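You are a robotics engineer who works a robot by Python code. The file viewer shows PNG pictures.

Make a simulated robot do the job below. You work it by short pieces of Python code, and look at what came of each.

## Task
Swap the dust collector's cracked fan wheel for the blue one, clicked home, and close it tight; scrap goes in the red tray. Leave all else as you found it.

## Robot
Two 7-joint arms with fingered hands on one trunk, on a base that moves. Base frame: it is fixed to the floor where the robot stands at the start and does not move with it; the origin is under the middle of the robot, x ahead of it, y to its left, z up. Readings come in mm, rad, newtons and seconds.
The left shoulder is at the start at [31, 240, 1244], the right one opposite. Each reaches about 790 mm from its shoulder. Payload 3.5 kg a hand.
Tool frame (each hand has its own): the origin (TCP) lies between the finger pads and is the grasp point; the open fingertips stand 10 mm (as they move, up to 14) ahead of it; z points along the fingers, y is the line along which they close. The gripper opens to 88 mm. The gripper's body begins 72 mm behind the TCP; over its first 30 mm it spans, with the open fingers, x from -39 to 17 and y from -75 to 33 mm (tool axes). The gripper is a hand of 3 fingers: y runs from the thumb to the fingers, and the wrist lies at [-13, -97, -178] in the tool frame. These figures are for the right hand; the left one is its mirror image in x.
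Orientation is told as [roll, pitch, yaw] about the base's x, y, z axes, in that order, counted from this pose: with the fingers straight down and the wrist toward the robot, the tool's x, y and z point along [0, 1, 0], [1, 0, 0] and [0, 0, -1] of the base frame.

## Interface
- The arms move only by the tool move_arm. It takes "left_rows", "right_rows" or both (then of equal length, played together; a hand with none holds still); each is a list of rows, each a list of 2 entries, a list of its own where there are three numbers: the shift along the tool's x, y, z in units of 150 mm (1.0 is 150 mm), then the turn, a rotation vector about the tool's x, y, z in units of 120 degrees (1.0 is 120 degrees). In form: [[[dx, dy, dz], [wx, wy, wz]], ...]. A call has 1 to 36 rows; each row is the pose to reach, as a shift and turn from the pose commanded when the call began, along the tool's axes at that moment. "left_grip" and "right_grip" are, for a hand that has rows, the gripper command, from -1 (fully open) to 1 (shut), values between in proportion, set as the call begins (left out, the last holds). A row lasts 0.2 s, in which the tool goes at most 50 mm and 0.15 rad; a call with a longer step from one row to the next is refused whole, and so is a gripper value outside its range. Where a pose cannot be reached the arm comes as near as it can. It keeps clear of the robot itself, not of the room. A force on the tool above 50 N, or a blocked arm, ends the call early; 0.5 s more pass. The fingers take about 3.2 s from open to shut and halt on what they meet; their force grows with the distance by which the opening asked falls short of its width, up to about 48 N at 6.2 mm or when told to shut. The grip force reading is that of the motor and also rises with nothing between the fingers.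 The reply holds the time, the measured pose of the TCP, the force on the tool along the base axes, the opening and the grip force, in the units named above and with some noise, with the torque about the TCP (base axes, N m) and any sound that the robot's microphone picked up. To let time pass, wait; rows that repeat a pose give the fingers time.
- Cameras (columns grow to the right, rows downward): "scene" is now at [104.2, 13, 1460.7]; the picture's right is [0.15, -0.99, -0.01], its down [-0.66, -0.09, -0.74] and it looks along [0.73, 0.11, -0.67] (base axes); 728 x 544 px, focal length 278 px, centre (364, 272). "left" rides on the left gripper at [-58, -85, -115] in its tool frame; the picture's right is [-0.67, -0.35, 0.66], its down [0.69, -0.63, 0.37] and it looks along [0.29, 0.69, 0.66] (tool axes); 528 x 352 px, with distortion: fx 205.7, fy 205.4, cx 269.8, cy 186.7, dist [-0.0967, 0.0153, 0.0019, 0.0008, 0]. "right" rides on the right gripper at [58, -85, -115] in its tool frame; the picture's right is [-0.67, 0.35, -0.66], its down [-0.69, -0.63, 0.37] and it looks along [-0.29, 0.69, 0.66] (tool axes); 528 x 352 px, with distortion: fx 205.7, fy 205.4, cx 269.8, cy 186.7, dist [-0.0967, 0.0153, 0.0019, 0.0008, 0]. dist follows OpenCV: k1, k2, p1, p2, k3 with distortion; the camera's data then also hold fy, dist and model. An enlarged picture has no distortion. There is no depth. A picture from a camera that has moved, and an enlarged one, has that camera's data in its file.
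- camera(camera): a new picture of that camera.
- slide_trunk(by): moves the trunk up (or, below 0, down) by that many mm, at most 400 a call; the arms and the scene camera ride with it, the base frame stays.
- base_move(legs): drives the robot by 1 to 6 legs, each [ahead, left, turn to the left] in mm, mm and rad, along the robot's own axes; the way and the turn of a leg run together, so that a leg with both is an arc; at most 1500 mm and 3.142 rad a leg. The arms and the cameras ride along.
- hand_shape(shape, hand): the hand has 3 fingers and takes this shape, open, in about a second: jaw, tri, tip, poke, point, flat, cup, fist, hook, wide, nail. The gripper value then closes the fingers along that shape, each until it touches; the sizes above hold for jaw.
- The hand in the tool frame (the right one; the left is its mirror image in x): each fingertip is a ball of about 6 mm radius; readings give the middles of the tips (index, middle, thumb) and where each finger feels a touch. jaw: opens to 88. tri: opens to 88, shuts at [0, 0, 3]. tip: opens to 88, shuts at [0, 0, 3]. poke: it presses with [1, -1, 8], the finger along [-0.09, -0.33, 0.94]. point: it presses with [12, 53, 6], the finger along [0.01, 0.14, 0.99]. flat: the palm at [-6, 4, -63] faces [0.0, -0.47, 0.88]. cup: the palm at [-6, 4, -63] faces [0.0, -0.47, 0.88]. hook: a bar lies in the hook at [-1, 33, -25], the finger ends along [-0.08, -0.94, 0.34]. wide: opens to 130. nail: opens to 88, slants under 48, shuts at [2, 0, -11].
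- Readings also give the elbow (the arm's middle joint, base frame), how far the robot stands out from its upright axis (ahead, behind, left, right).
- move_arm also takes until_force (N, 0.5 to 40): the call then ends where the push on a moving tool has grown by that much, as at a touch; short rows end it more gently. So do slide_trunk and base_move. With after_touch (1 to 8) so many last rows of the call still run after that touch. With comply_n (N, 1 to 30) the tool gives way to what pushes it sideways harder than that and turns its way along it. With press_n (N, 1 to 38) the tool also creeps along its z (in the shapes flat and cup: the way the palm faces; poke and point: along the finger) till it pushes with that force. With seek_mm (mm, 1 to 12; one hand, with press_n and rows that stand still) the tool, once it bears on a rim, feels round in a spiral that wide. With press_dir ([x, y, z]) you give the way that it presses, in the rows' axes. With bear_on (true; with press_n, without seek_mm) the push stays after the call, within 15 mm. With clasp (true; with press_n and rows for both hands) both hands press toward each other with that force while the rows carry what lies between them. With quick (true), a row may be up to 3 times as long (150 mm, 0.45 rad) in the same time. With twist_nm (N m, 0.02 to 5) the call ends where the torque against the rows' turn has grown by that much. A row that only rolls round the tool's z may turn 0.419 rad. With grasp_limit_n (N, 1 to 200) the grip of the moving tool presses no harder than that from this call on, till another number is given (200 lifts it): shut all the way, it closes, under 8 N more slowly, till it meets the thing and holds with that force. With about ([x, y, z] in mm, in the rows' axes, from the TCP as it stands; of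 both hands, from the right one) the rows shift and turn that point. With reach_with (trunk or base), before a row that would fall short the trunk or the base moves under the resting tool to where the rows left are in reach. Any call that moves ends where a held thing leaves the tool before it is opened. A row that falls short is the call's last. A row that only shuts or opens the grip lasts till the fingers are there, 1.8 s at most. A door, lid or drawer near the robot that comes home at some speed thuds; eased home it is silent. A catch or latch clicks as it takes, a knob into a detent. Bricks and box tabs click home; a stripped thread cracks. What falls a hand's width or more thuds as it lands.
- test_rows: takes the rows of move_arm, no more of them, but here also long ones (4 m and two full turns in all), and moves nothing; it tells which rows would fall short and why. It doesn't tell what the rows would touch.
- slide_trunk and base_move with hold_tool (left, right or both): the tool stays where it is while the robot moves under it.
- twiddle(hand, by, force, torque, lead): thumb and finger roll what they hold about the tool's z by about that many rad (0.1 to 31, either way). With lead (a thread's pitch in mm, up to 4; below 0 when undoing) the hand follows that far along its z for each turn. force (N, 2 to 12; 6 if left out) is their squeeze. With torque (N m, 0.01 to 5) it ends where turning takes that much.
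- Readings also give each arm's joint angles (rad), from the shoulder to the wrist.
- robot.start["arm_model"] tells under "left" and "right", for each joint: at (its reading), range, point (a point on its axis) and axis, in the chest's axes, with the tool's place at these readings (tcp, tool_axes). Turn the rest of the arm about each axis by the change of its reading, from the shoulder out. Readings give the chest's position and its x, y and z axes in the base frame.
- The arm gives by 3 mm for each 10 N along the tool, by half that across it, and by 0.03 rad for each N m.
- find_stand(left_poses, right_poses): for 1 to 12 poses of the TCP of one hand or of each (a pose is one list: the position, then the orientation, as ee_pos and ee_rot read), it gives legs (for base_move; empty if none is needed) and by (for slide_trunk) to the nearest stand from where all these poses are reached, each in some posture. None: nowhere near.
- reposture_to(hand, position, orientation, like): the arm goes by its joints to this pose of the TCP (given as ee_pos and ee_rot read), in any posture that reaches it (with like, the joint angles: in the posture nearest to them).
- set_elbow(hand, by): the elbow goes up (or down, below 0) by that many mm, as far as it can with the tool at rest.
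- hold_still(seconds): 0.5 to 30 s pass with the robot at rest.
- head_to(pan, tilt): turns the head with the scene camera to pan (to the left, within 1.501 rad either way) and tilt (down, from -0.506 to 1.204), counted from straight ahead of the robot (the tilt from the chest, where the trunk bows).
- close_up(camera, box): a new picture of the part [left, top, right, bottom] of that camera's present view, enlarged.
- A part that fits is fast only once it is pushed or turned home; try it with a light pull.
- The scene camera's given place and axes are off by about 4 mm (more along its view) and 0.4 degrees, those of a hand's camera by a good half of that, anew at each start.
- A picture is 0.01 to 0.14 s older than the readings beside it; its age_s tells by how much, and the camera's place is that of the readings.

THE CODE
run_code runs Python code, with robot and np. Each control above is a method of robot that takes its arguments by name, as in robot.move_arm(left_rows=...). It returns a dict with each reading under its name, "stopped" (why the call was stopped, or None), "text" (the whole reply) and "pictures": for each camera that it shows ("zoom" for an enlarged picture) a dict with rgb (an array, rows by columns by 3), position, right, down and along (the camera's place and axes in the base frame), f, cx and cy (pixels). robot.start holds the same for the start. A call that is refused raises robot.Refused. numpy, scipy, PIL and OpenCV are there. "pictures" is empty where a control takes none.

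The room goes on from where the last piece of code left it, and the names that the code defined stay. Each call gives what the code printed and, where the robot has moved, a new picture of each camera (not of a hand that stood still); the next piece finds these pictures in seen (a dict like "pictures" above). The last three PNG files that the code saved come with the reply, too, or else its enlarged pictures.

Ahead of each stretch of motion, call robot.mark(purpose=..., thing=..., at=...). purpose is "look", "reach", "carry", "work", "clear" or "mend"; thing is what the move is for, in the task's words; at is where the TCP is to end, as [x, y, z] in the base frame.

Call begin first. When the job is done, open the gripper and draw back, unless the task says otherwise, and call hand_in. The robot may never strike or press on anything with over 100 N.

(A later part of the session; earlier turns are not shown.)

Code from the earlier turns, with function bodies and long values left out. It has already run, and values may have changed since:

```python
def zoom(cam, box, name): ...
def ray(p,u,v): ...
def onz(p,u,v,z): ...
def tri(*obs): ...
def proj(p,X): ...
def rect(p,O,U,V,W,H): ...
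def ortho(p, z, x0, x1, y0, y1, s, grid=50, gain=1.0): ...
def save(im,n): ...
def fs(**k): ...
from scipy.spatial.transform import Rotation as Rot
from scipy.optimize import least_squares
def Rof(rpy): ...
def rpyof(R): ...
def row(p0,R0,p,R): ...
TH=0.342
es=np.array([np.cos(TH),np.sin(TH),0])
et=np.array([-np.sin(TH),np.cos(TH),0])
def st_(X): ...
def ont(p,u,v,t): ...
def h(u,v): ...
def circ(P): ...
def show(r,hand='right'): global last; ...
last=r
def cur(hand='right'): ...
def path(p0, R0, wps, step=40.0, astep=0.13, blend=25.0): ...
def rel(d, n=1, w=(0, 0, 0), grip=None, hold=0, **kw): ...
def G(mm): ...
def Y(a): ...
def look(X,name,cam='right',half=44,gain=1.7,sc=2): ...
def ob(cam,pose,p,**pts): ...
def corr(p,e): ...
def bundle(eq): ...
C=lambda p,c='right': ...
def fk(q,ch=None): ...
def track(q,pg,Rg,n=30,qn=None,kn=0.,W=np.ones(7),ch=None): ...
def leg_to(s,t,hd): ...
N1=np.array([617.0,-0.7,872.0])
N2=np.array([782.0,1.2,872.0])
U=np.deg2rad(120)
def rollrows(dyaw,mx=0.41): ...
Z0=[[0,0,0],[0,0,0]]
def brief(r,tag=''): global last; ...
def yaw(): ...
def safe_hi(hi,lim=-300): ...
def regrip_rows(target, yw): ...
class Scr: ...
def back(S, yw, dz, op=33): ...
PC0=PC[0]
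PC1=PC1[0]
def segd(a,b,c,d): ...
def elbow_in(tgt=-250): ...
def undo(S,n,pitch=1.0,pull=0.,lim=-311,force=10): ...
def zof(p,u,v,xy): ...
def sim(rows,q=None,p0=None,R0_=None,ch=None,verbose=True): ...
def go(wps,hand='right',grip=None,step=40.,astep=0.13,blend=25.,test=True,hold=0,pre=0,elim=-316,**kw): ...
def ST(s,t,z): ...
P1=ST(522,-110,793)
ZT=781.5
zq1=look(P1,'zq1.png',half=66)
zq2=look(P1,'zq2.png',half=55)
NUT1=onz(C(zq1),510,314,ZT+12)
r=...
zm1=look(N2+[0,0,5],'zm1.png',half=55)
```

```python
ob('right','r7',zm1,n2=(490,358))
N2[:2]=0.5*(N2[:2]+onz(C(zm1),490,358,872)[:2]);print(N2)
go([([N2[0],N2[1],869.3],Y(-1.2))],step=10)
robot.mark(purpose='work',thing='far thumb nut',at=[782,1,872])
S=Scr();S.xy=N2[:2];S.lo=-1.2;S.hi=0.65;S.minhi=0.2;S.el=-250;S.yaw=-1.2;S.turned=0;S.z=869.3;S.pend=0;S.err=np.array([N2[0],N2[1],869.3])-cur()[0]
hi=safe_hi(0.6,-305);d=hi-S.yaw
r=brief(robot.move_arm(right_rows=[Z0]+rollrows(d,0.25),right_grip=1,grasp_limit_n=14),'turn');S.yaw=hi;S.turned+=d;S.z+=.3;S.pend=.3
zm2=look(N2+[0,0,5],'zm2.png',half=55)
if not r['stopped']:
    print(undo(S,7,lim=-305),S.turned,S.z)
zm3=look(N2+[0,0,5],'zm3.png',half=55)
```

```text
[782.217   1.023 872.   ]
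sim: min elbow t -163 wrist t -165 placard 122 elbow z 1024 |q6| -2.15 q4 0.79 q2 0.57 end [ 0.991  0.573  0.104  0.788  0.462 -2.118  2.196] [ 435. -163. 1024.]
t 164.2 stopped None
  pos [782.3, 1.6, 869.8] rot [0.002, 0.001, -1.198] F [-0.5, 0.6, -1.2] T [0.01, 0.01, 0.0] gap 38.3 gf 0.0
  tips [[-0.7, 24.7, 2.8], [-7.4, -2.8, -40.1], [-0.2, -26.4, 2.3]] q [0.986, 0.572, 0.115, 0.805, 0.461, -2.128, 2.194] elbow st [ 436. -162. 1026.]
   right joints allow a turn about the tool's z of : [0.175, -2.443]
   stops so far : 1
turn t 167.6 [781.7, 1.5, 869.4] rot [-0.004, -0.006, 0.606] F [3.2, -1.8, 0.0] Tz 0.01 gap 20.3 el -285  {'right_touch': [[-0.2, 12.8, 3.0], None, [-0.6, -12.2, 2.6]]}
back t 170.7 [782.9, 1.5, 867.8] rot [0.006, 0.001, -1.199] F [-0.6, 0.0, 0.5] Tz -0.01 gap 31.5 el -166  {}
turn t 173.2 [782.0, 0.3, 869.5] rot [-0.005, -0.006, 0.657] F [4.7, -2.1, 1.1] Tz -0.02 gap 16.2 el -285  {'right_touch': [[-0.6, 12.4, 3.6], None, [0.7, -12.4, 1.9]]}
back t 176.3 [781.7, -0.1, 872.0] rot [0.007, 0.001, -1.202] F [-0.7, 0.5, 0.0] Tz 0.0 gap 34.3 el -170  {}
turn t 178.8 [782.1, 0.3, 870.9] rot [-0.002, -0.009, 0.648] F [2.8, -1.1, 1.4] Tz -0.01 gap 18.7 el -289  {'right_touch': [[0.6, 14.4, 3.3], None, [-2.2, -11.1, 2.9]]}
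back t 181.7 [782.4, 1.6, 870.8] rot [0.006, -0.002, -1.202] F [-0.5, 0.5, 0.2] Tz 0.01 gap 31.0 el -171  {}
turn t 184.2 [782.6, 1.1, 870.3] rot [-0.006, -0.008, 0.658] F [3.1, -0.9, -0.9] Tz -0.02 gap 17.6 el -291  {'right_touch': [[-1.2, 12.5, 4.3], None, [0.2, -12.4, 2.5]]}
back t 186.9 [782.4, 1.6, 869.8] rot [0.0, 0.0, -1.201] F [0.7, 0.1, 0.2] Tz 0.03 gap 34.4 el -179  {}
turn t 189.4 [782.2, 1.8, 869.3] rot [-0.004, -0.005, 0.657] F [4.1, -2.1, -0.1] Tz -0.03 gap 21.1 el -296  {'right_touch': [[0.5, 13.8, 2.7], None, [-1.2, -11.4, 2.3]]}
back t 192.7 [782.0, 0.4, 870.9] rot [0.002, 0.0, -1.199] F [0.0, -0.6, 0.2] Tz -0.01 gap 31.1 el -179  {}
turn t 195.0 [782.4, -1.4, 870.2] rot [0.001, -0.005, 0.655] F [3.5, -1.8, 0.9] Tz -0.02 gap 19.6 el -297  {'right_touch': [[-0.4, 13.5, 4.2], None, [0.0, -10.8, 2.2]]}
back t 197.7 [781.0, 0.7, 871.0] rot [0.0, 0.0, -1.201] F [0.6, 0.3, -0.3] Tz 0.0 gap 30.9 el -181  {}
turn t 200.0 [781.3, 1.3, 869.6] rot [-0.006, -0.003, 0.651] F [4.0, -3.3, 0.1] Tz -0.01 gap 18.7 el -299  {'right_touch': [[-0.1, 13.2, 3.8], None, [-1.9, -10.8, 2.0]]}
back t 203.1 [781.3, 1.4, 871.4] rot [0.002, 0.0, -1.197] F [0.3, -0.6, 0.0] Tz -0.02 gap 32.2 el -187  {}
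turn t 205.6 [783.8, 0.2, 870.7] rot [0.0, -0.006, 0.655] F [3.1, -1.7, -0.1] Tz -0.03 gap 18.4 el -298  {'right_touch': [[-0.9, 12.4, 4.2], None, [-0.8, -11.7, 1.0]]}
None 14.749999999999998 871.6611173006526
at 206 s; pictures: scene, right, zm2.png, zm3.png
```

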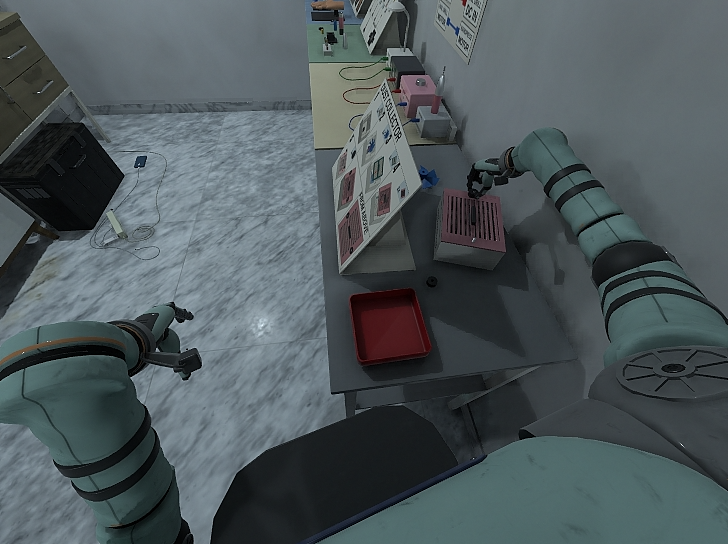

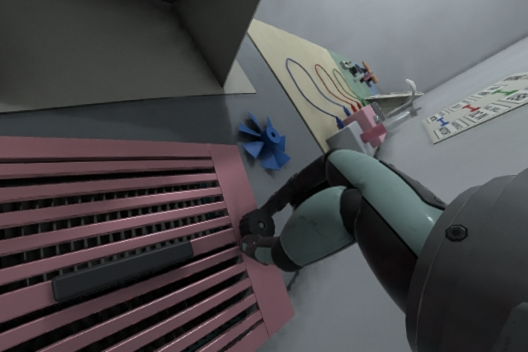

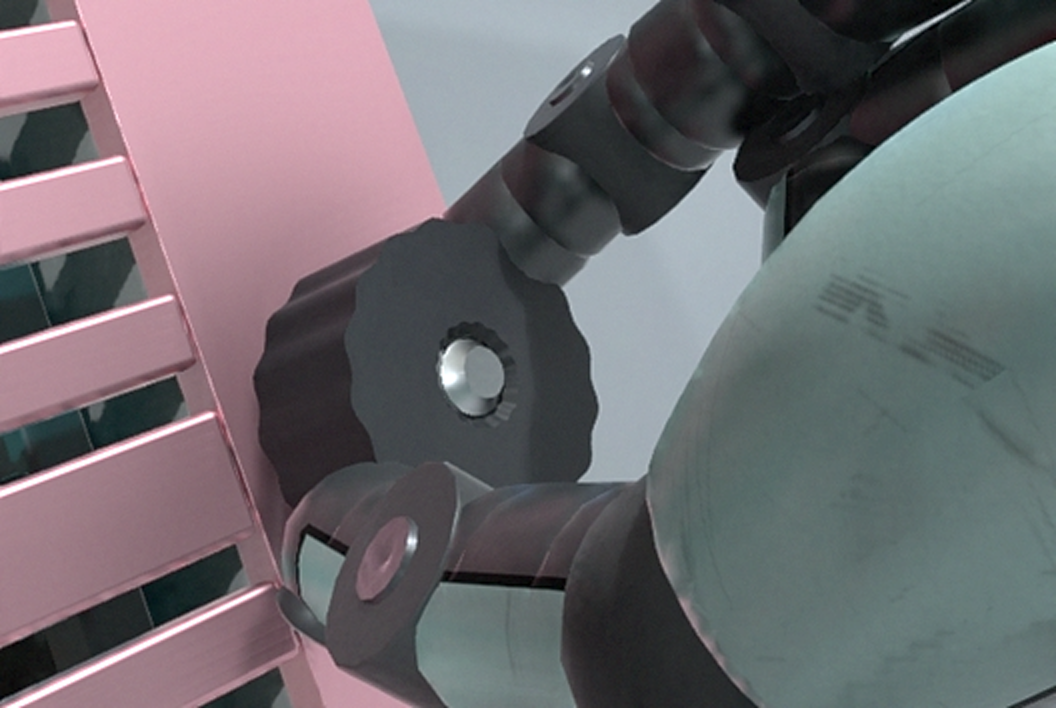

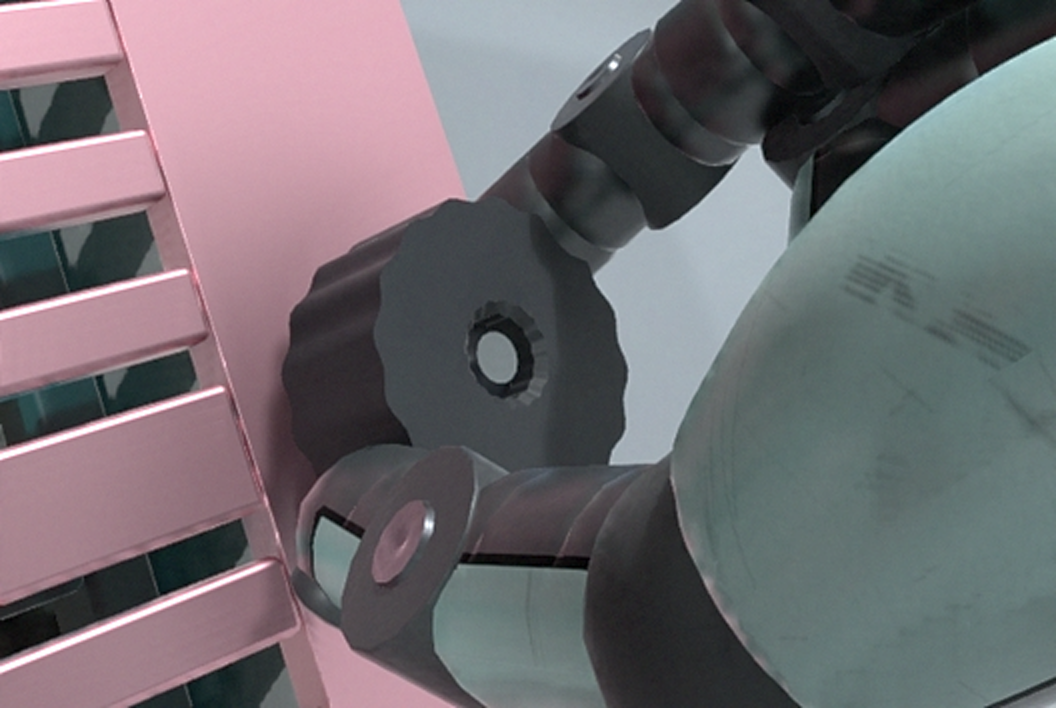

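```python
S.hi=0.6
print(undo(S,3,pitch=0.3,lim=-305),S.turned,S.z)
res=undo(S,4,pitch=0.3,pull=2.0,lim=-305);print(res,S.turned,S.z)
zm4=look(N2+[0,0,5],'zm4.png',half=55)
```

```text
back t 208.3 [781.8, 0.5, 872.1] rot [0.006, 0.003, -1.202] F [-0.4, 1.1, -0.4] Tz 0.01 gap 34.6 el -188  {}
turn t 210.6 [782.3, -0.3, 870.4] rot [0.001, -0.005, 0.147] F [0.2, -1.1, 1.6] Tz -0.01 gap 21.1 el -304  {'right_touch': [[0.3, 12.4, 2.8], None, [-0.1, -11.7, 2.2]]}
elbow -57 t 211.6 [782.3, -0.2, 870.4] rot [0.003, -0.003, 0.149] F [1.8, -0.4, -0.1] Tz -0.06 gap 20.6 el -253  {'right_touch': [[1.2, 11.9, 2.7], None, [-1.6, -12.3, 1.4]]}
back t 213.9 [783.0, 1.7, 871.0] rot [0.003, 0.002, -1.199] F [0.2, 0.3, -0.7] Tz 0.05 gap 32.0 el -143  {}
turn t 216.4 [782.8, 1.3, 870.7] rot [-0.003, -0.004, 0.606] F [0.0, -2.3, 0.7] Tz -0.03 gap 19.6 el -265  {'right_touch': [[0.0, 11.4, 3.3], None, [-0.5, -12.2, 2.0]]}
back t 219.1 [782.3, 1.0, 870.3] rot [0.005, 0.0, -1.203] F [0.1, 0.5, -0.5] Tz 0.01 gap 32.2 el -150  {}
turn t 221.6 [782.6, 1.4, 870.1] rot [0.0, -0.01, 0.605] F [2.9, -1.9, 0.3] Tz -0.01 gap 17.3 el -266  {'right_touch': [[1.8, 12.4, 3.8], None, [-0.4, -13.2, 1.8]]}
None 19.7 871.8974693617699
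back t 224.5 [781.9, 1.2, 872.6] rot [0.003, 0.002, -1.201] F [-0.1, -0.3, 1.3] Tz 0.04 gap 33.7 el -150  {}
turn t 227.3 [782.5, 0.5, 876.1] rot [0.003, -0.004, 0.605] F [0.5, -0.8, -0.5] Tz -0.01 gap 21.6 el -270  {'right_mean force': [0.27, -0.91, -0.89], 'right_touch': [[-0.2, 13.5, 2.6], None, [0.1, -11.7, 2.1]]}
free 21.5 871.9834155658126
at 227 s; pictures: scene, right, zm4.png
```

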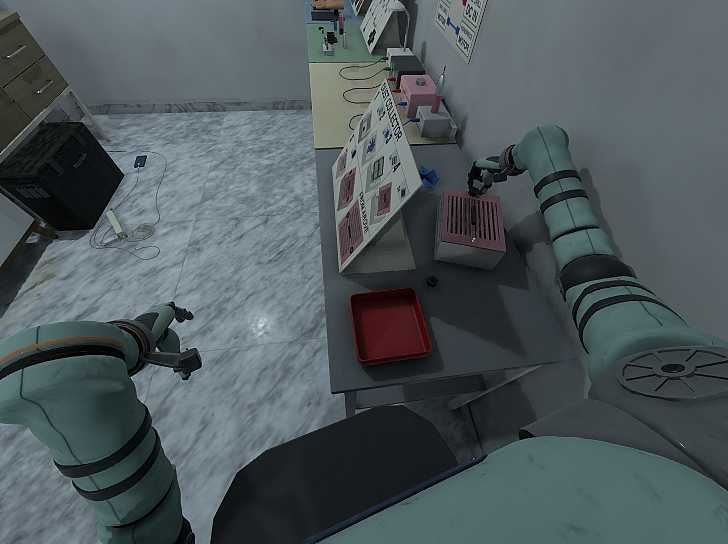

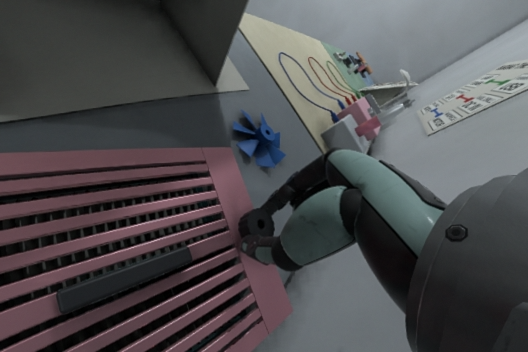

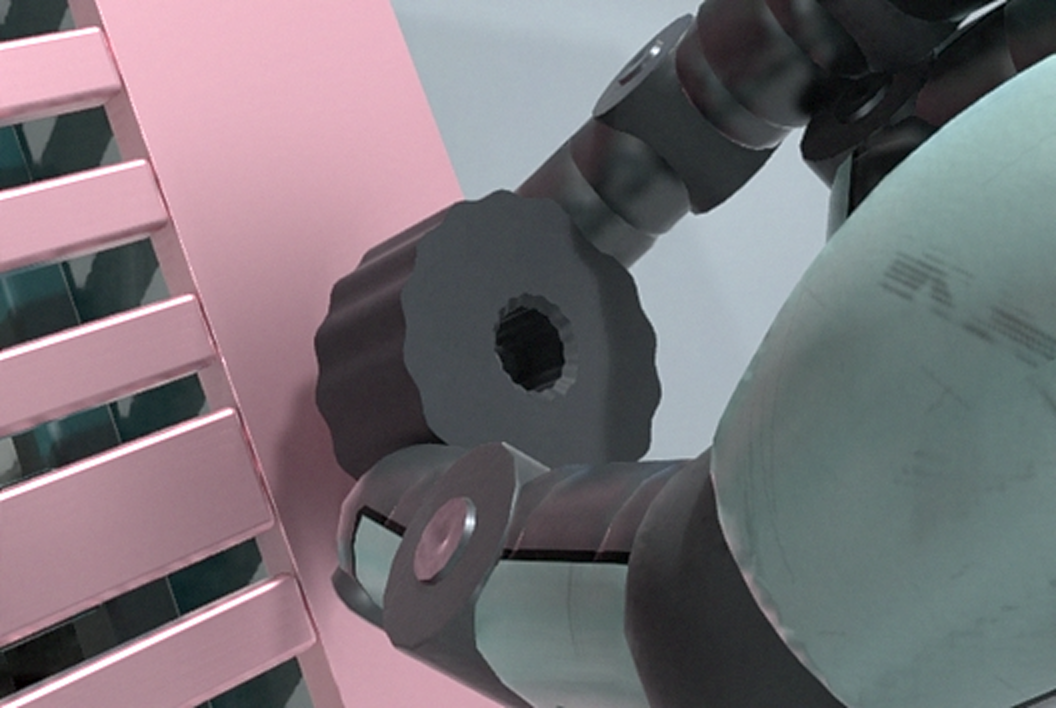

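```python
def chk(r):
    if r['stopped'] or any('leant' in k for k in r): raise Exception('stopped: %s'%r['stopped'])
    return r
P2=ST(515,-160,791)
robot.mark(purpose='carry',thing='far thumb nut',at=list(P2))
chk(rel([0,0,14],n=3,until_force=4))
chk(go([([760,3,905],Y(0.45)),(P2+[15,0,112],Y(-0.2)),(P2+[0,0,8],Y(-0.2))],blend=30))
rel([0,0,-12],n=4,until_force=2)
zq=look(P2,'zq.png',half=66)
```

```text
t 228.2 stopped None
  pos [783.1, 1.4, 886.1] rot [0.004, -0.005, 0.603] F [0.1, 0.0, 0.2] T [0.01, 0.01, -0.02] gap 21.6 gf 10.1
  tips [[0.0, 16.4, 2.6], [-7.0, -2.2, -49.3], [-0.5, -16.6, 1.8]] q [0.642, 0.862, 0.159, 1.143, 1.302, -1.466, 0.129] elbow st [ 362. -273. 1004.]
   right_touch : [[-0.1, 12.9, 3.0], None, [1.3, -12.3, 1.9]]
   right joints allow a turn about the tool's z of : [2.094, -0.698]
   stops so far : 1
sim: min elbow t -297 wrist t -289 placard 154 elbow z 914 |q6| -2.36 q4 1.23 q2 0.65 end [ 0.017  0.688 -0.123  2.179  0.729 -1.968  1.783] [ 199. -287.  917.]
t 230.9 stopped None
  pos [538.3, 22.7, 801.0] rot [-0.009, -0.001, -0.203] F [0.1, 0.3, -0.8] T [0.0, 0.01, -0.02] gap 21.5 gf 9.6
  tips [[0.0, 16.4, 2.6], [-7.0, -2.2, -49.3], [-0.5, -16.6, 1.8]] q [0.021, 0.689, -0.126, 2.189, 0.742, -1.997, 1.798] elbow st [ 196. -285.  916.]
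   right_touch : [[-0.3, 13.3, 3.5], None, [1.2, -10.8, 2.4]]
   right joints allow a turn about the tool's z of : [1.745, -5.585]
   stops so far : 1
t 232.6 stopped stopped in row 4 (right hand): the force on the tool changed by as much as was asked; the commanded pose now lies on the row's line, as far along as the tool got
  pos [537.3, 21.8, 789.8] rot [-0.009, -0.001, -0.203] F [-0.2, 0.8, -0.4] T [-0.02, -0.01, -0.03] gap 21.5 gf 10.0
  tips [[0.0, 16.4, 2.6], [-7.0, -2.2, -49.3], [-0.5, -16.6, 1.8]] q [0.01, 0.691, -0.145, 2.168, 0.705, -1.95, 1.789] elbow st [ 195. -287.  919.]
   right_touch : [[-0.1, 12.3, 2.8], None, [1.2, -12.5, 1.6]]
   right joints allow a turn about the tool's z of : [1.745, -5.585]
   stops so far : 1
   stopped in row 4 (right hand) : the force on the tool changed by as much as was asked; the commanded pose now lies on the row's line, as far along as the tool got
at 233 s; pictures: scene, right, zq.png
```

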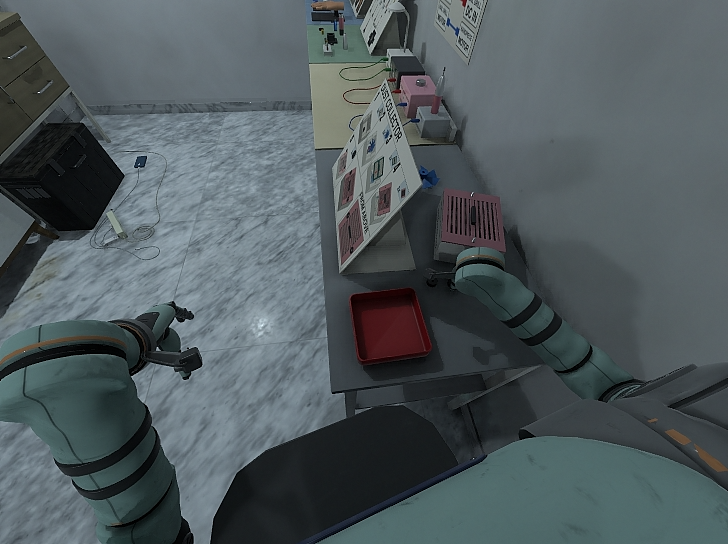

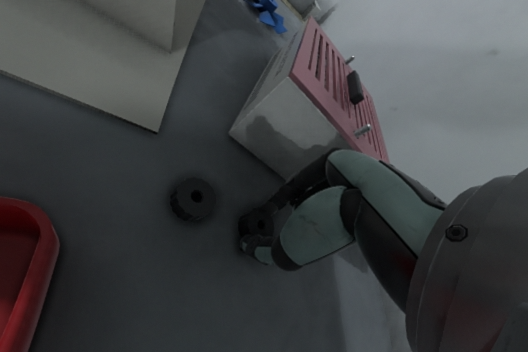

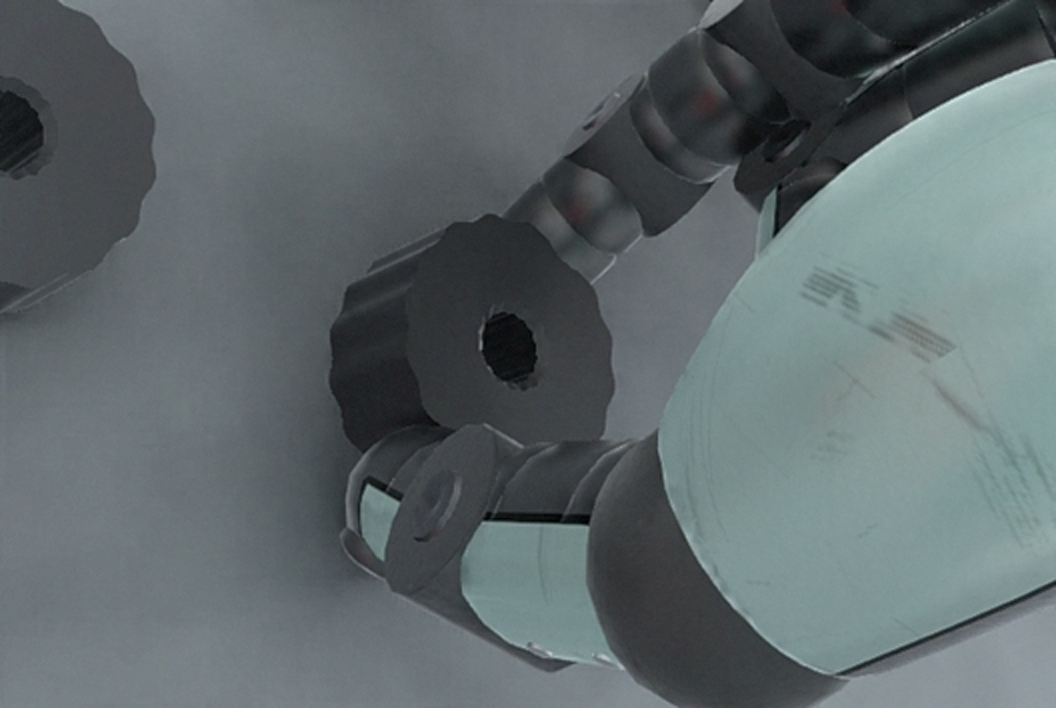

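```python
robot.mark(purpose='clear',thing='far thumb nut',at=list(P2+[0,0,30]))
p,R=cur()
brief(robot.move_arm(right_rows=[Z0,[[0,0,-6/150],[0,0,0]],[[0,0,-22/150],[0,0,0]]],right_grip=G(38)))
zq3=look(P2,'zq3.png',half=80)
BY=0.0106;BC=np.array([699.6,0.15,0])
def plan(segs,q=None,p=None,R=None,ch=None):
    if q is None: q=last['right_joint angles'];p,R=cur()
    for w in segs:
        m,q,p,R=sim(path(p,R,w),q,p,R,ch)
    return q,p,R
YA=BY-np.pi/2
GS=ST(426,-288,795);FS=ST(388,-135,795)
up=lambda P,z:np.array([P[0],P[1],z],float)
a=plan([[(up(P2,895),Y(-0.4)),(up(BC,905),Y(YA))],[(up(BC,868),Y(YA))],[(up(BC,895),Y(YA)),(up(GS,890),Y(TH-np.pi/2)),(GS,Y(TH-np.pi/2))],
 [(up(GS,850),Y(TH-np.pi/2)),(ST(520,-260,905),Y(-1.4)),(up(BC,900),Y(YA))],[(ST(470,-160,890),Y(TH-np.pi/2)),(up(FS,830),Y(TH-np.pi/2)),(FS,Y(TH-np.pi/2))]])
```

```text
t 234.6 [538.4, 22.9, 813.1] rot [-0.007, -0.001, -0.203] F [-0.3, 0.9, 0.2] Tz 0.01 gap 37.5 el -284  {}
sim: min elbow t -271 wrist t -139 placard 75 elbow z 876 |q6| -2.94 q4 1.20 q2 0.22 end [ 0.929  0.306  0.5    1.203  0.491 -2.862  2.726] [ 412. -108.  980.]
sim: min elbow t -121 wrist t -139 placard 91 elbow z 969 |q6| -2.80 q4 1.15 q2 0.32 end [ 0.867  0.334  0.419  1.15   0.515 -2.743  2.734] [ 402. -121.  969.]
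sim: min elbow t -204 wrist t -191 placard 91 elbow z 858 |q6| -3.09 q4 1.20 q2 0.08 end [-0.061  0.293  0.331  2.153  0.755 -2.633  2.434] [ 146. -204.  869.]
sim: min elbow t -189 wrist t -191 placard 87 elbow z 859 |q6| -3.11 q4 1.20 q2 0.09 end [ 0.919  0.311  0.487  1.197  0.502 -2.852  2.734] [ 411. -110.  978.]
sim: min elbow t -99 wrist t -131 placard 61 elbow z 855 |q6| -3.17 q4 1.33 q2 -0.21 end [-0.07  -0.093 -0.035  2.291  0.497 -2.921  2.702] [117. -82. 855.]
at 235 s; pictures: scene, right, zq3.png
```

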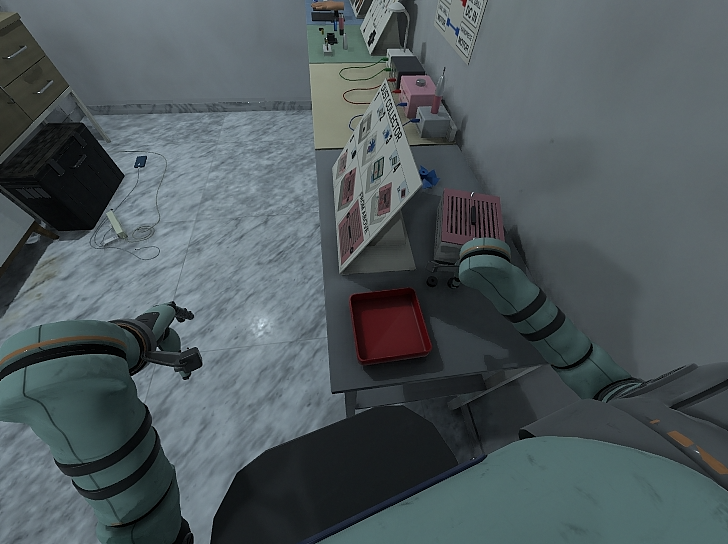

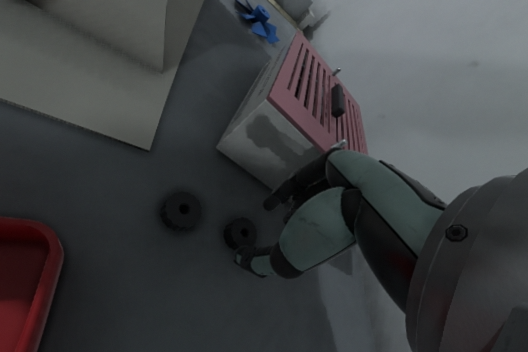

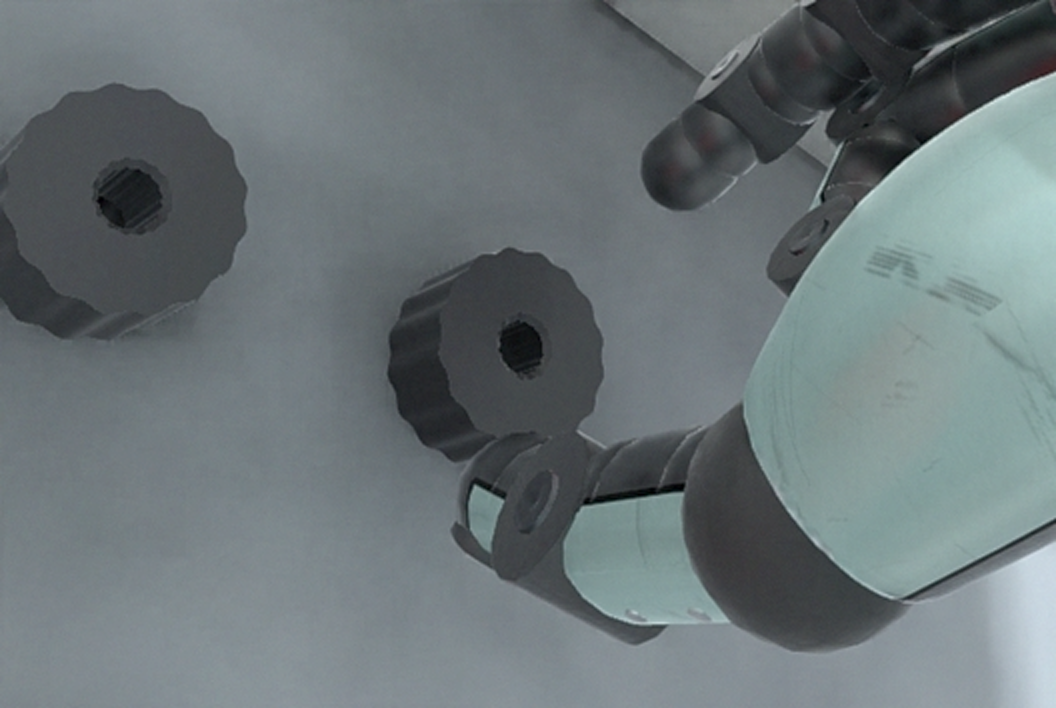

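```python
print('nut1',tri((C(zq1),510,314),(C(zq2),511,323),(C(zq3),131,196)),'nut2',onz(C(zq3),523,346,ZT+12),onz(C(zq3),131,196,ZT+12))
def chest(dz):
    u=-dz/85.;hd=0.558
    return (np.array([-0.5,125.7,1244.2])*(1-u)+u*np.array([19.8,137.8,1158.6]),Rot.from_euler('xyz',[0,0.0517+u*0.0778,hd]).as_matrix())
for dz in [-40,-15,5]:
    ch=chest(dz);p,R=cur();q,_=track(last['right_joint angles'],p,R,ch=ch);print('trunk',dz)
    a=plan([[(up(P2,895),Y(-0.4)),(up(BC,900),Y(YA))],[(up(BC,868),Y(YA))],[(up(BC,892),Y(YA)),(up(GS,885),Y(TH-np.pi/2)),(GS,Y(TH-np.pi/2))],
 [(up(GS,850),Y(TH-np.pi/2)),(ST(520,-260,895),Y(-1.4)),(up(BC,890),Y(YA)),(up(BC,853),Y(YA))]],q,p,R,ch)
    plan([[(up(BC,892),Y(YA)),(ST(480,-170,890),Y(TH-np.pi/2)),(up(FS,830),Y(TH-np.pi/2)),(FS,Y(TH-np.pi/2))]],*a,ch)
    plan([[(up(BC,892),Y(YA)),(ST(480,-170,890),Y(-0.4)),(up(FS,830),Y(TH)),(FS,Y(TH))]],*a,ch)
```

```text
nut1 (array([528.107,  75.272, 795.252]), [0.5669477585683032, 0.4653100155983808, 0.11698886463279251]) nut2 [536.639  24.845 793.5  ] [528.904  74.832 793.5  ]
trunk -40
sim: min elbow t -277 wrist t -139 placard 75 elbow z 930 |q6| -2.66 q4 1.02 q2 0.28 end [ 0.857  0.348  0.375  1.025  0.447 -2.594  2.687] [ 396. -126. 1025.]
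sim: min elbow t -133 wrist t -139 placard 96 elbow z 1021 |q6| -2.53 q4 0.95 q2 0.36 end [ 0.83   0.371  0.305  0.948  0.447 -2.469  2.682] [ 392. -133. 1021.]
sim: min elbow t -215 wrist t -191 placard 96 elbow z 907 |q6| -2.82 q4 1.03 q2 0.16 end [-0.111  0.331  0.226  1.994  0.602 -2.378  2.39 ] [ 132. -215.  920.]
sim: min elbow t -207 wrist t -191 placard 97 elbow z 908 |q6| -2.84 q4 0.90 q2 0.15 end [ 0.822  0.383  0.268  0.904  0.449 -2.406  2.68 ] [ 392. -137. 1021.]
sim: min elbow t -133 wrist t -139 placard 65 elbow z 901 |q6| -2.93 q4 0.96 q2 -0.10 end [-0.121 -0.009 -0.085  2.125  0.405 -2.67   2.673] [ 106. -109.  901.]
sim: min elbow t -354 wrist t -148 placard 79 elbow z 925 |q6| -2.67 q4 0.96 q2 0.27 end [-0.408  0.899 -0.309  2.34   0.389 -1.263  1.367] [  93. -349. 1026.]
trunk -15
sim: min elbow t -276 wrist t -139 placard 75 elbow z 958 |q6| -2.53 q4 0.90 q2 0.30 end [ 0.844  0.37   0.309  0.902  0.42  -2.447  2.667] [ 392. -132. 1056.]
sim: min elbow t -137 wrist t -139 placard 97 elbow z 1056 |q6| -2.38 q4 0.80 q2 0.38 end [ 0.836  0.39   0.238  0.798  0.409 -2.305  2.655] [ 392. -137. 1056.]
sim: min elbow t -219 wrist t -191 placard 99 elbow z 936 |q6| -2.69 q4 0.90 q2 0.20 end [-0.124  0.349  0.174  1.899  0.538 -2.26   2.381] [ 129. -219.  947.]
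sim: min elbow t -213 wrist t -191 placard 97 elbow z 936 |q6| -2.72 q4 0.74 q2 0.18 end [ 0.839  0.4    0.2    0.736  0.404 -2.232  2.649] [ 393. -138. 1058.]
sim: min elbow t -137 wrist t -139 placard 65 elbow z 926 |q6| -2.81 q4 0.81 q2 -0.05 end [-0.136  0.025 -0.109  2.027  0.361 -2.55   2.664] [ 103. -119.  927.]
sim: min elbow t -354 wrist t -148 placard 79 elbow z 953 |q6| -2.53 q4 0.81 q2 0.29 end [-0.367  0.912 -0.401  2.244  0.32  -1.196  1.409] [ 100. -349. 1048.]
trunk 5
sim: min elbow t -275 wrist t -139 placard 75 elbow z 980 |q6| -2.43 q4 0.78 q2 0.31 end [ 0.849  0.388  0.25   0.78   0.397 -2.317  2.649] [ 391. -135. 1084.]
sim: min elbow t -136 wrist t -139 placard 97 elbow z 1086 |q6| -2.24 q4 0.64 q2 0.40 end [ 0.863  0.405  0.175  0.636  0.374 -2.151  2.63 ] [ 395. -136. 1089.]
sim: min elbow t -222 wrist t -191 placard 99 elbow z 958 |q6| -2.60 q4 0.77 q2 0.23 end [-0.128  0.362  0.133  1.818  0.494 -2.172  2.38 ] [ 128. -222.  968.]
sim: min elbow t -217 wrist t -191 placard 97 elbow z 959 |q6| -2.62 q4 0.54 q2 0.20 end [ 0.885  0.414  0.132  0.54   0.362 -2.055  2.618] [ 399. -135. 1095.]
sim: min elbow t -137 wrist t -139 placard 65 elbow z 946 |q6| -2.71 q4 0.66 q2 -0.02 end [-0.141  0.049 -0.127  1.945  0.332 -2.46   2.663] [ 103. -126.  948.]
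sim: min elbow t -353 wrist t -148 placard 79 elbow z 975 |q6| -2.43 q4 0.65 q2 0.31 end [-0.335  0.91  -0.468  2.165  0.27  -1.144  1.435] [ 105. -347. 1063.]
at 235 s; pictures: none, as the robot has not moved
```

```python
NUT1=np.array([528.6,75.0,794.5]);NUT2=onz(C(zq3),523,346,794.3);print(NUT2)
robot.mark(purpose='reach',thing='grille handle',at=[700,0,868])
r=chk(show(robot.slide_trunk(by=75)));print(r['chest position'])
chk(show(robot.hand_shape(shape='jaw',hand='right')))
HP=BC+np.array([1.0,0,0])
chk(go([(np.array([620,5,900]),Y(-0.85)),(up(HP,892),Y(YA))],grip=G(26),astep=0.145))
zg1=look(up(BC,872),'zg1.png',half=66)
zg2=look(up(BC,872),'zg2.png',half=190)
```

```text
[536.223  25.293 794.3  ]
t 236.1 stopped None
  pos [537.0, 21.9, 885.8] rot [-0.001, 0.001, -0.201] F [-0.3, 0.5, 0.0] T [-0.01, 0.0, -0.03] gap 37.5 gf 0.0
  tips [[0.0, 24.0, 3.1], [-7.1, -3.6, -40.3], [0.5, -25.5, 2.0]] q [0.059, 0.075, 0.236, 2.136, 0.374, -1.937, 1.112] elbow st [ 168. -129.  932.]
   stops so far : 1
[1.8, 125.7, 1234.3]
t 237.0 stopped None
  pos [536.8, 22.2, 887.5] rot [-0.001, -0.001, -0.201] F [-0.4, 0.4, -0.7] T [-0.01, -0.03, 0.0] gap 79.1 gf 0.0
  tips [[4.8, 49.3, 1.7], [-8.6, 46.3, 3.1], [-0.3, -50.0, 1.1]] q [0.059, 0.075, 0.236, 2.14, 0.375, -1.941, 1.114] elbow st [ 172. -130.  933.]
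   stops so far : 1
sim: min elbow t -123 wrist t -139 placard 75 elbow z 934 |q6| -2.14 q4 0.85 q2 0.02 end [ 0.937  0.202  0.754  0.849 -0.255 -2.132  2.335] [ 397.  -86. 1068.]
t 240.2 stopped None
  pos [703.4, -1.1, 891.5] rot [-0.007, -0.003, -1.561] F [-0.6, 1.0, 0.5] T [-0.01, -0.03, -0.02] gap 25.6 gf 0.0
  tips [[5.3, 19.0, 2.8], [-8.4, 17.5, 2.4], [-0.2, -19.1, 3.1]] q [0.899, 0.246, 0.625, 0.859, -0.072, -2.218, 2.414] elbow st [ 397.  -98. 1065.]
   right joints allow a turn about the tool's z of : [0.349, -3.316]
   stops so far : 1
at 240 s; pictures: scene, right, left, zg1.png, zg2.png
```

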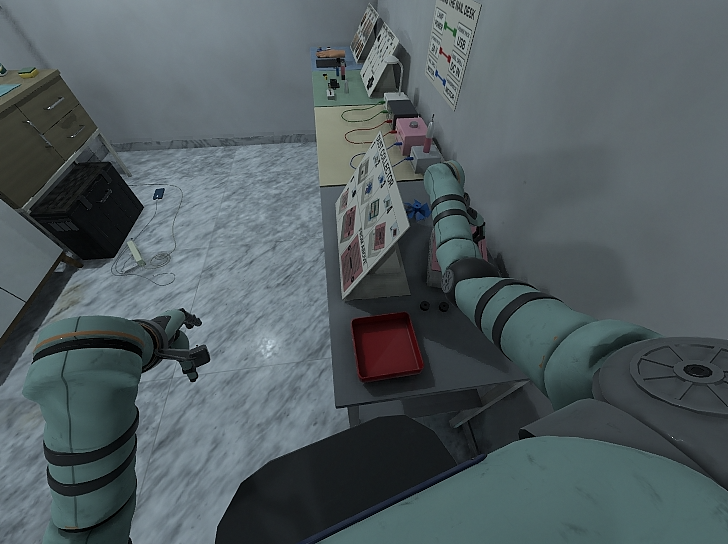

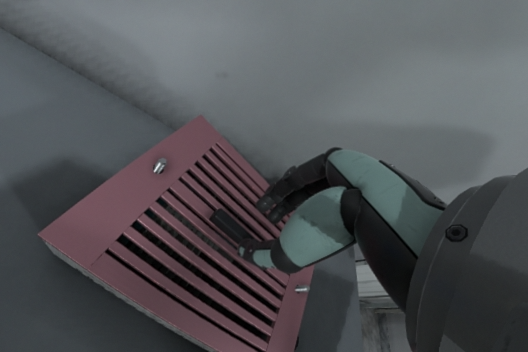

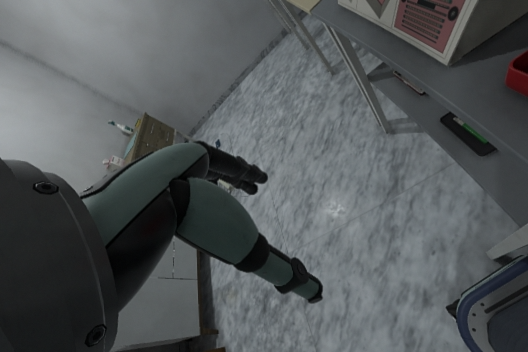

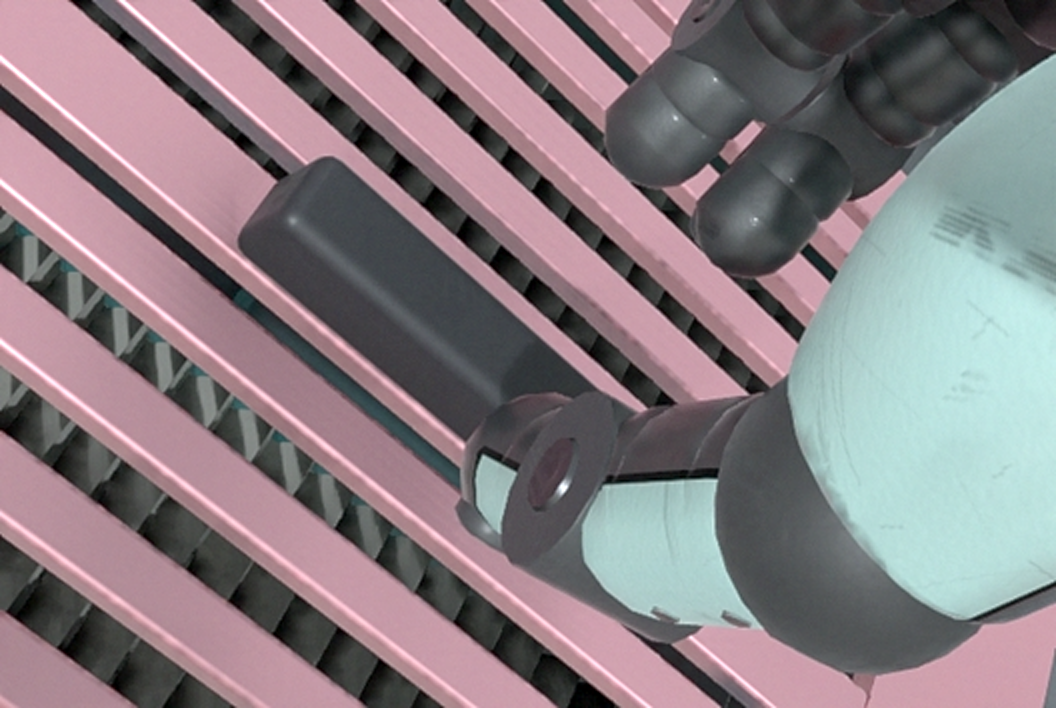

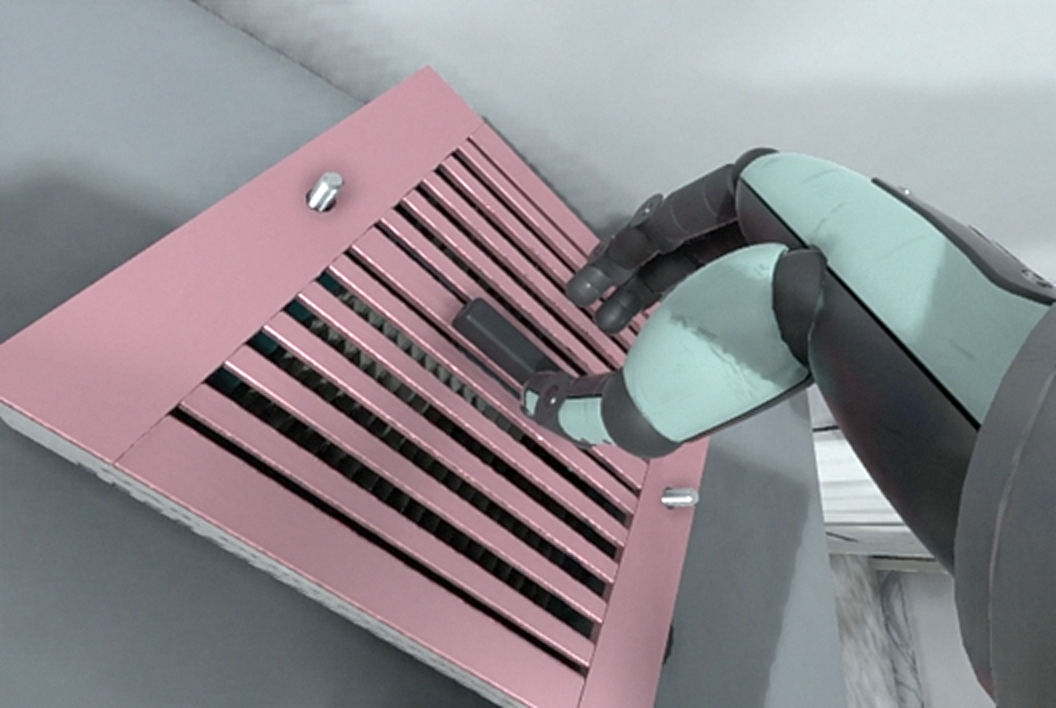

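```python
print(proj(C(zg2),[N1,N2]),onz(C(zg1),293,220,871),onz(C(zg1),330,157,871))
chk(go([(up(HP,868.5),Y(YA))],step=12))
show(robot.move_arm(right_rows=[Z0,Z0],right_grip=1,grasp_limit_n=24))
GG=cur()
zg3a=look(N2-[0,0,8],'zg3a.png',half=44);zg3b=look(N1-[0,0,8],'zg3b.png',half=44)
zg3=look(up(BC,872),'zg3.png',half=220)
rel([0,0,24],n=6,until_force=9,hold=2)
zg4=look(up(BC,896),'zg4.png',half=220)
```

```text
[[696.028 493.115]
 [337.09  174.192]] [727.33    6.689 871.   ] [728.103  -1.172 871.   ]
sim: min elbow t -104 wrist t -141 placard 85 elbow z 1061 |q6| -2.19 q4 0.79 q2 0.25 end [ 0.886  0.254  0.596  0.786 -0.078 -2.139  2.436] [ 395. -104. 1061.]
t 241.0 stopped None
  pos [699.4, 0.8, 867.6] rot [0.004, -0.001, -1.561] F [-0.1, -0.2, 0.7] T [0.03, 0.03, -0.05] gap 25.6 gf 0.1
  tips [[5.3, 19.0, 2.8], [-8.4, 17.5, 2.4], [-0.2, -19.1, 3.1]] q [0.874, 0.243, 0.604, 0.815, -0.082, -2.149, 2.429] elbow st [ 393.  -99. 1058.]
   right_touch : [None, None, [3.8, -21.8, 9.8]]
   right joints allow a turn about the tool's z of : [0.175, -3.316]
   stops so far : 1
t 242.9 stopped None
  pos [699.4, 0.9, 867.3] rot [0.004, -0.001, -1.56] F [0.2, -0.3, -0.2] T [-0.04, 0.01, -0.03] gap 5.9 gf 24.6
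  tips [[8.8, 8.6, 2.1], [-10.0, 7.9, 3.0], [0.9, -7.7, 1.9]] q [0.874, 0.243, 0.604, 0.817, -0.082, -2.149, 2.428] elbow st [ 393.  -99. 1058.]
   left_mean force : [0.13, 0.19, 0.02]
   right_mean force : [-0.14, -0.21, 0.68]
   right_touch : [[8.9, 5.2, 2.3], [-9.7, 5.8, 2.3], [0.5, -4.7, 2.1]]
   right joints allow a turn about the tool's z of : [0.175, -3.316]
   stops so far : 1
t 244.6 stopped None
  pos [699.0, 0.6, 892.2] rot [0.004, 0.0, -1.56] F [-0.5, -1.0, -2.7] T [0.03, 0.01, -0.02] gap 5.4 gf 24.1
  tips [[3.9, 10.6, 2.2], [-10.9, 5.4, 3.0], [2.9, -7.9, 2.4]] q [0.888, 0.223, 0.637, 0.901, -0.086, -2.227, 2.407] elbow st [ 392.  -94. 1058.]
   left_mean force : [-0.21, -0.17, -0.53]
   right_mean force : [-0.59, 0.22, -2.06]
   right_touch : [[5.3, 6.4, 1.5], [-8.4, 1.6, 2.3], [2.1, -5.5, 1.8]]
   right joints allow a turn about the tool's z of : [0.349, -3.316]
   stops so far : 1
at 245 s; pictures: scene, right, zg3b.png, zg3.png, zg4.png
```

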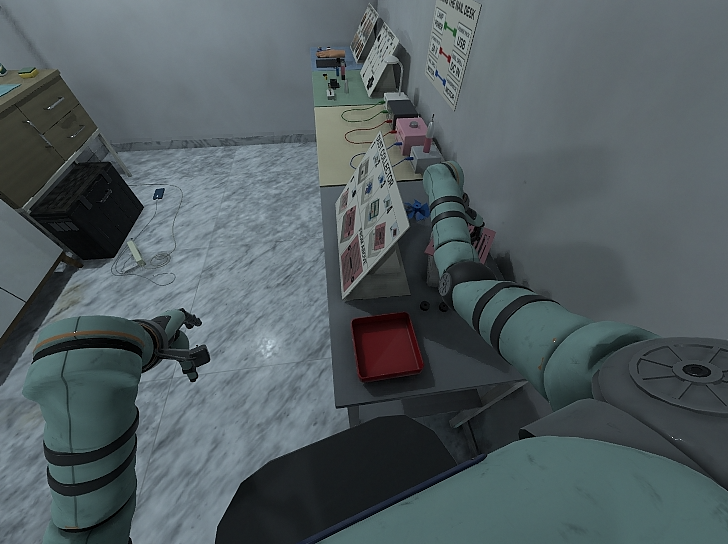

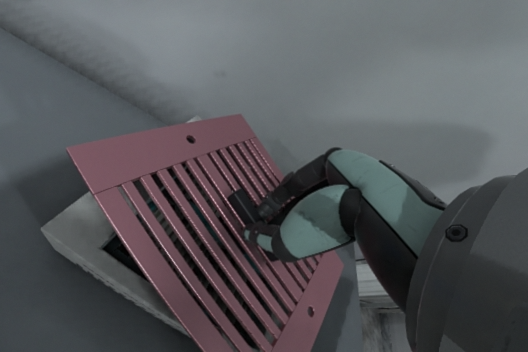

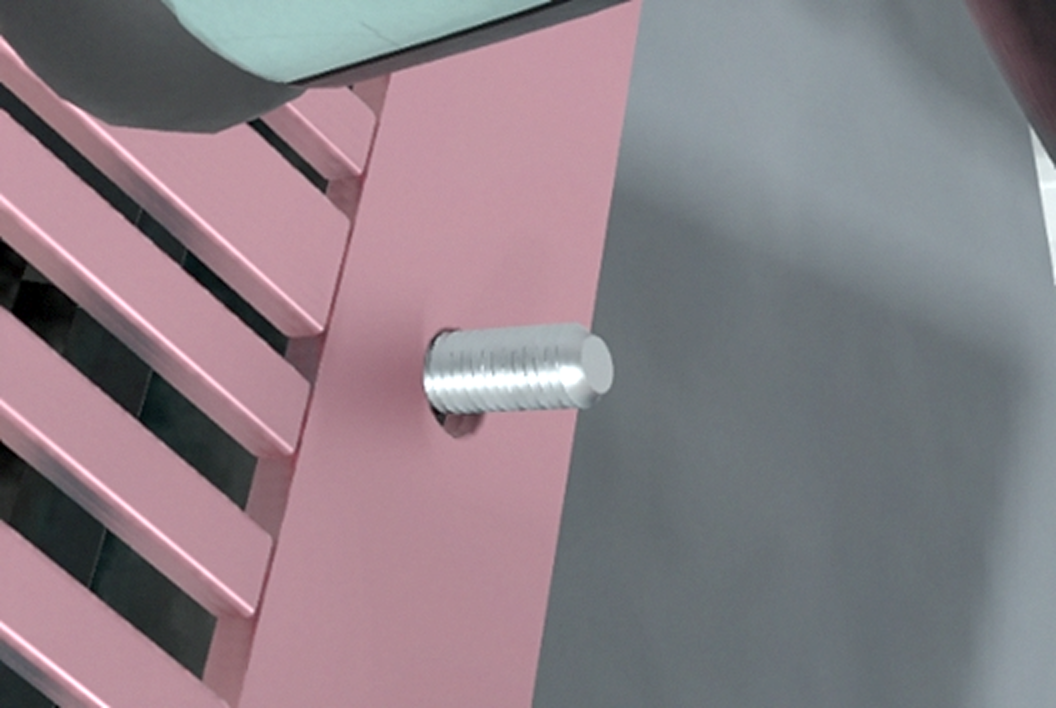

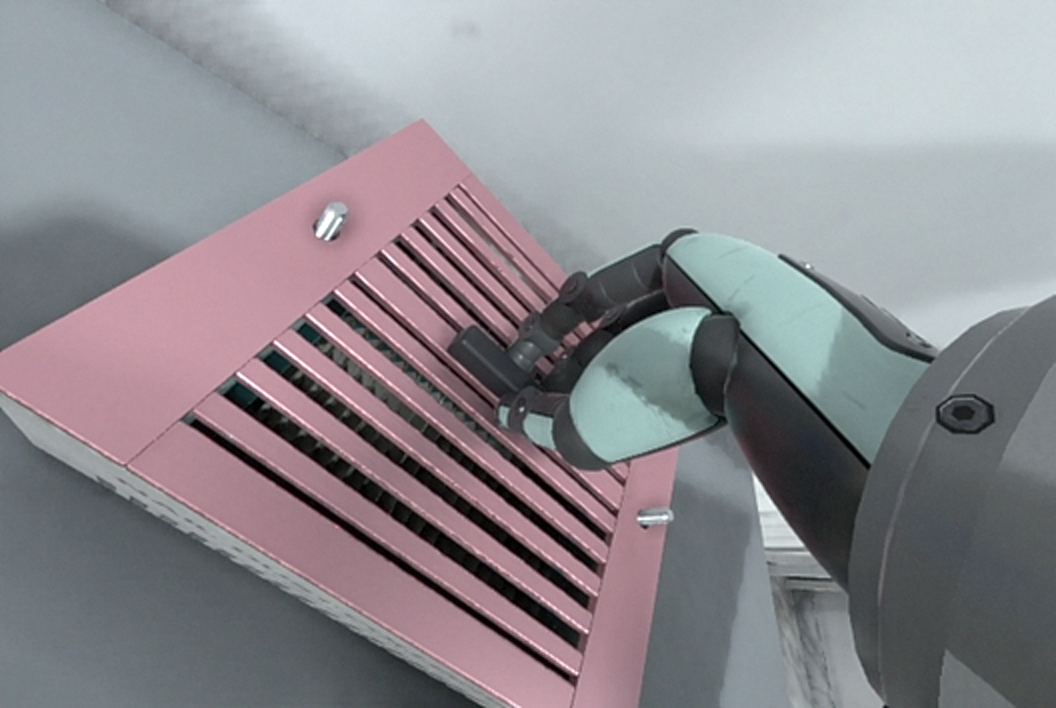

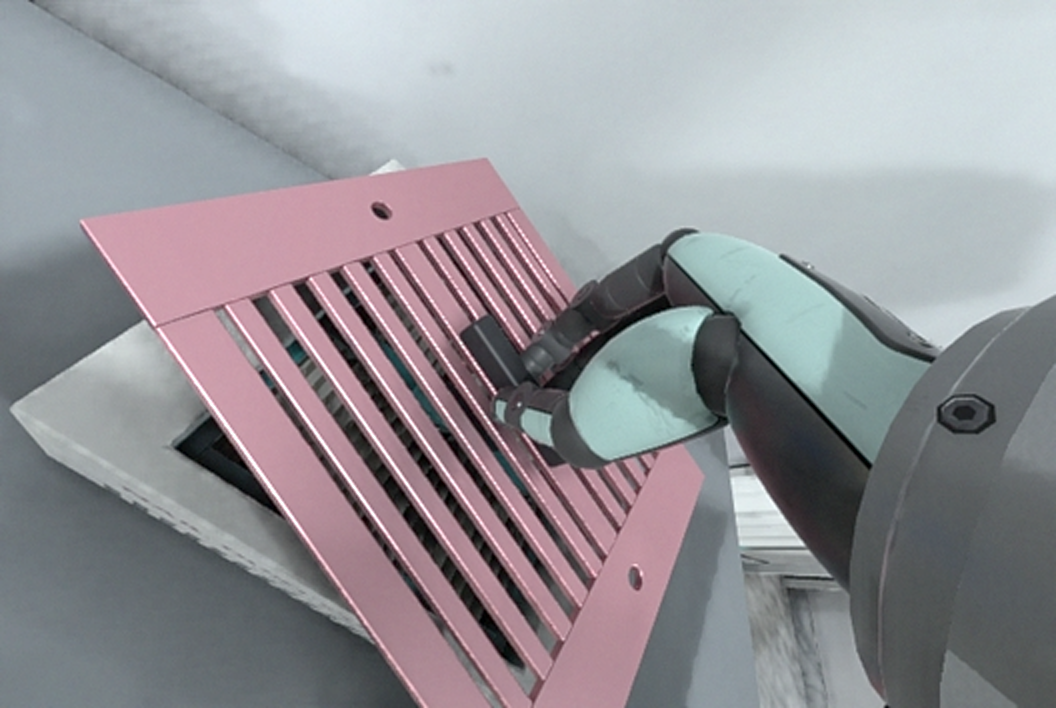

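```python
def pnp(obs,x0):
    # obs: list of (picture, uv, model point); x = position + euler
    def f(x):
        R=Rot.from_euler('xyz',x[3:]).as_matrix()
        return np.concatenate([proj(p,x[:3]+R@np.array(m,float))[0]-uv for p,uv,m in obs])
    s=least_squares(f,np.array(x0,float),x_scale=[1,1,1,.01,.01,.01]);print('res',s.fun.round(1));return s.x
GM=dict(FL=(97.3,74.3,0),FR=(97.3,-74.3,0),NR=(-97.3,-74.3,0),NL=(-97.3,74.3,0),hF=(82.6,0,0),hN=(-82.6,0,0))
c=C(zg4)
xg=pnp([(c,(81,221),GM['FL']),(c,(486,157),GM['FR']),(c,(703,478),GM['NR']),(c,(381,210),GM['hF']),(c,(635,577),GM['hN'])],[700,0,884,0,0,-.3]);print(xg)
```

```text
res [-0.4 -0.5  0.7  0.7  0.5 -2.   0.5  1.  -0.7  0.7]
[699.94    1.881 883.515   0.028   0.054  -0.306]
at 245 s; pictures: none, as the robot has not moved
```

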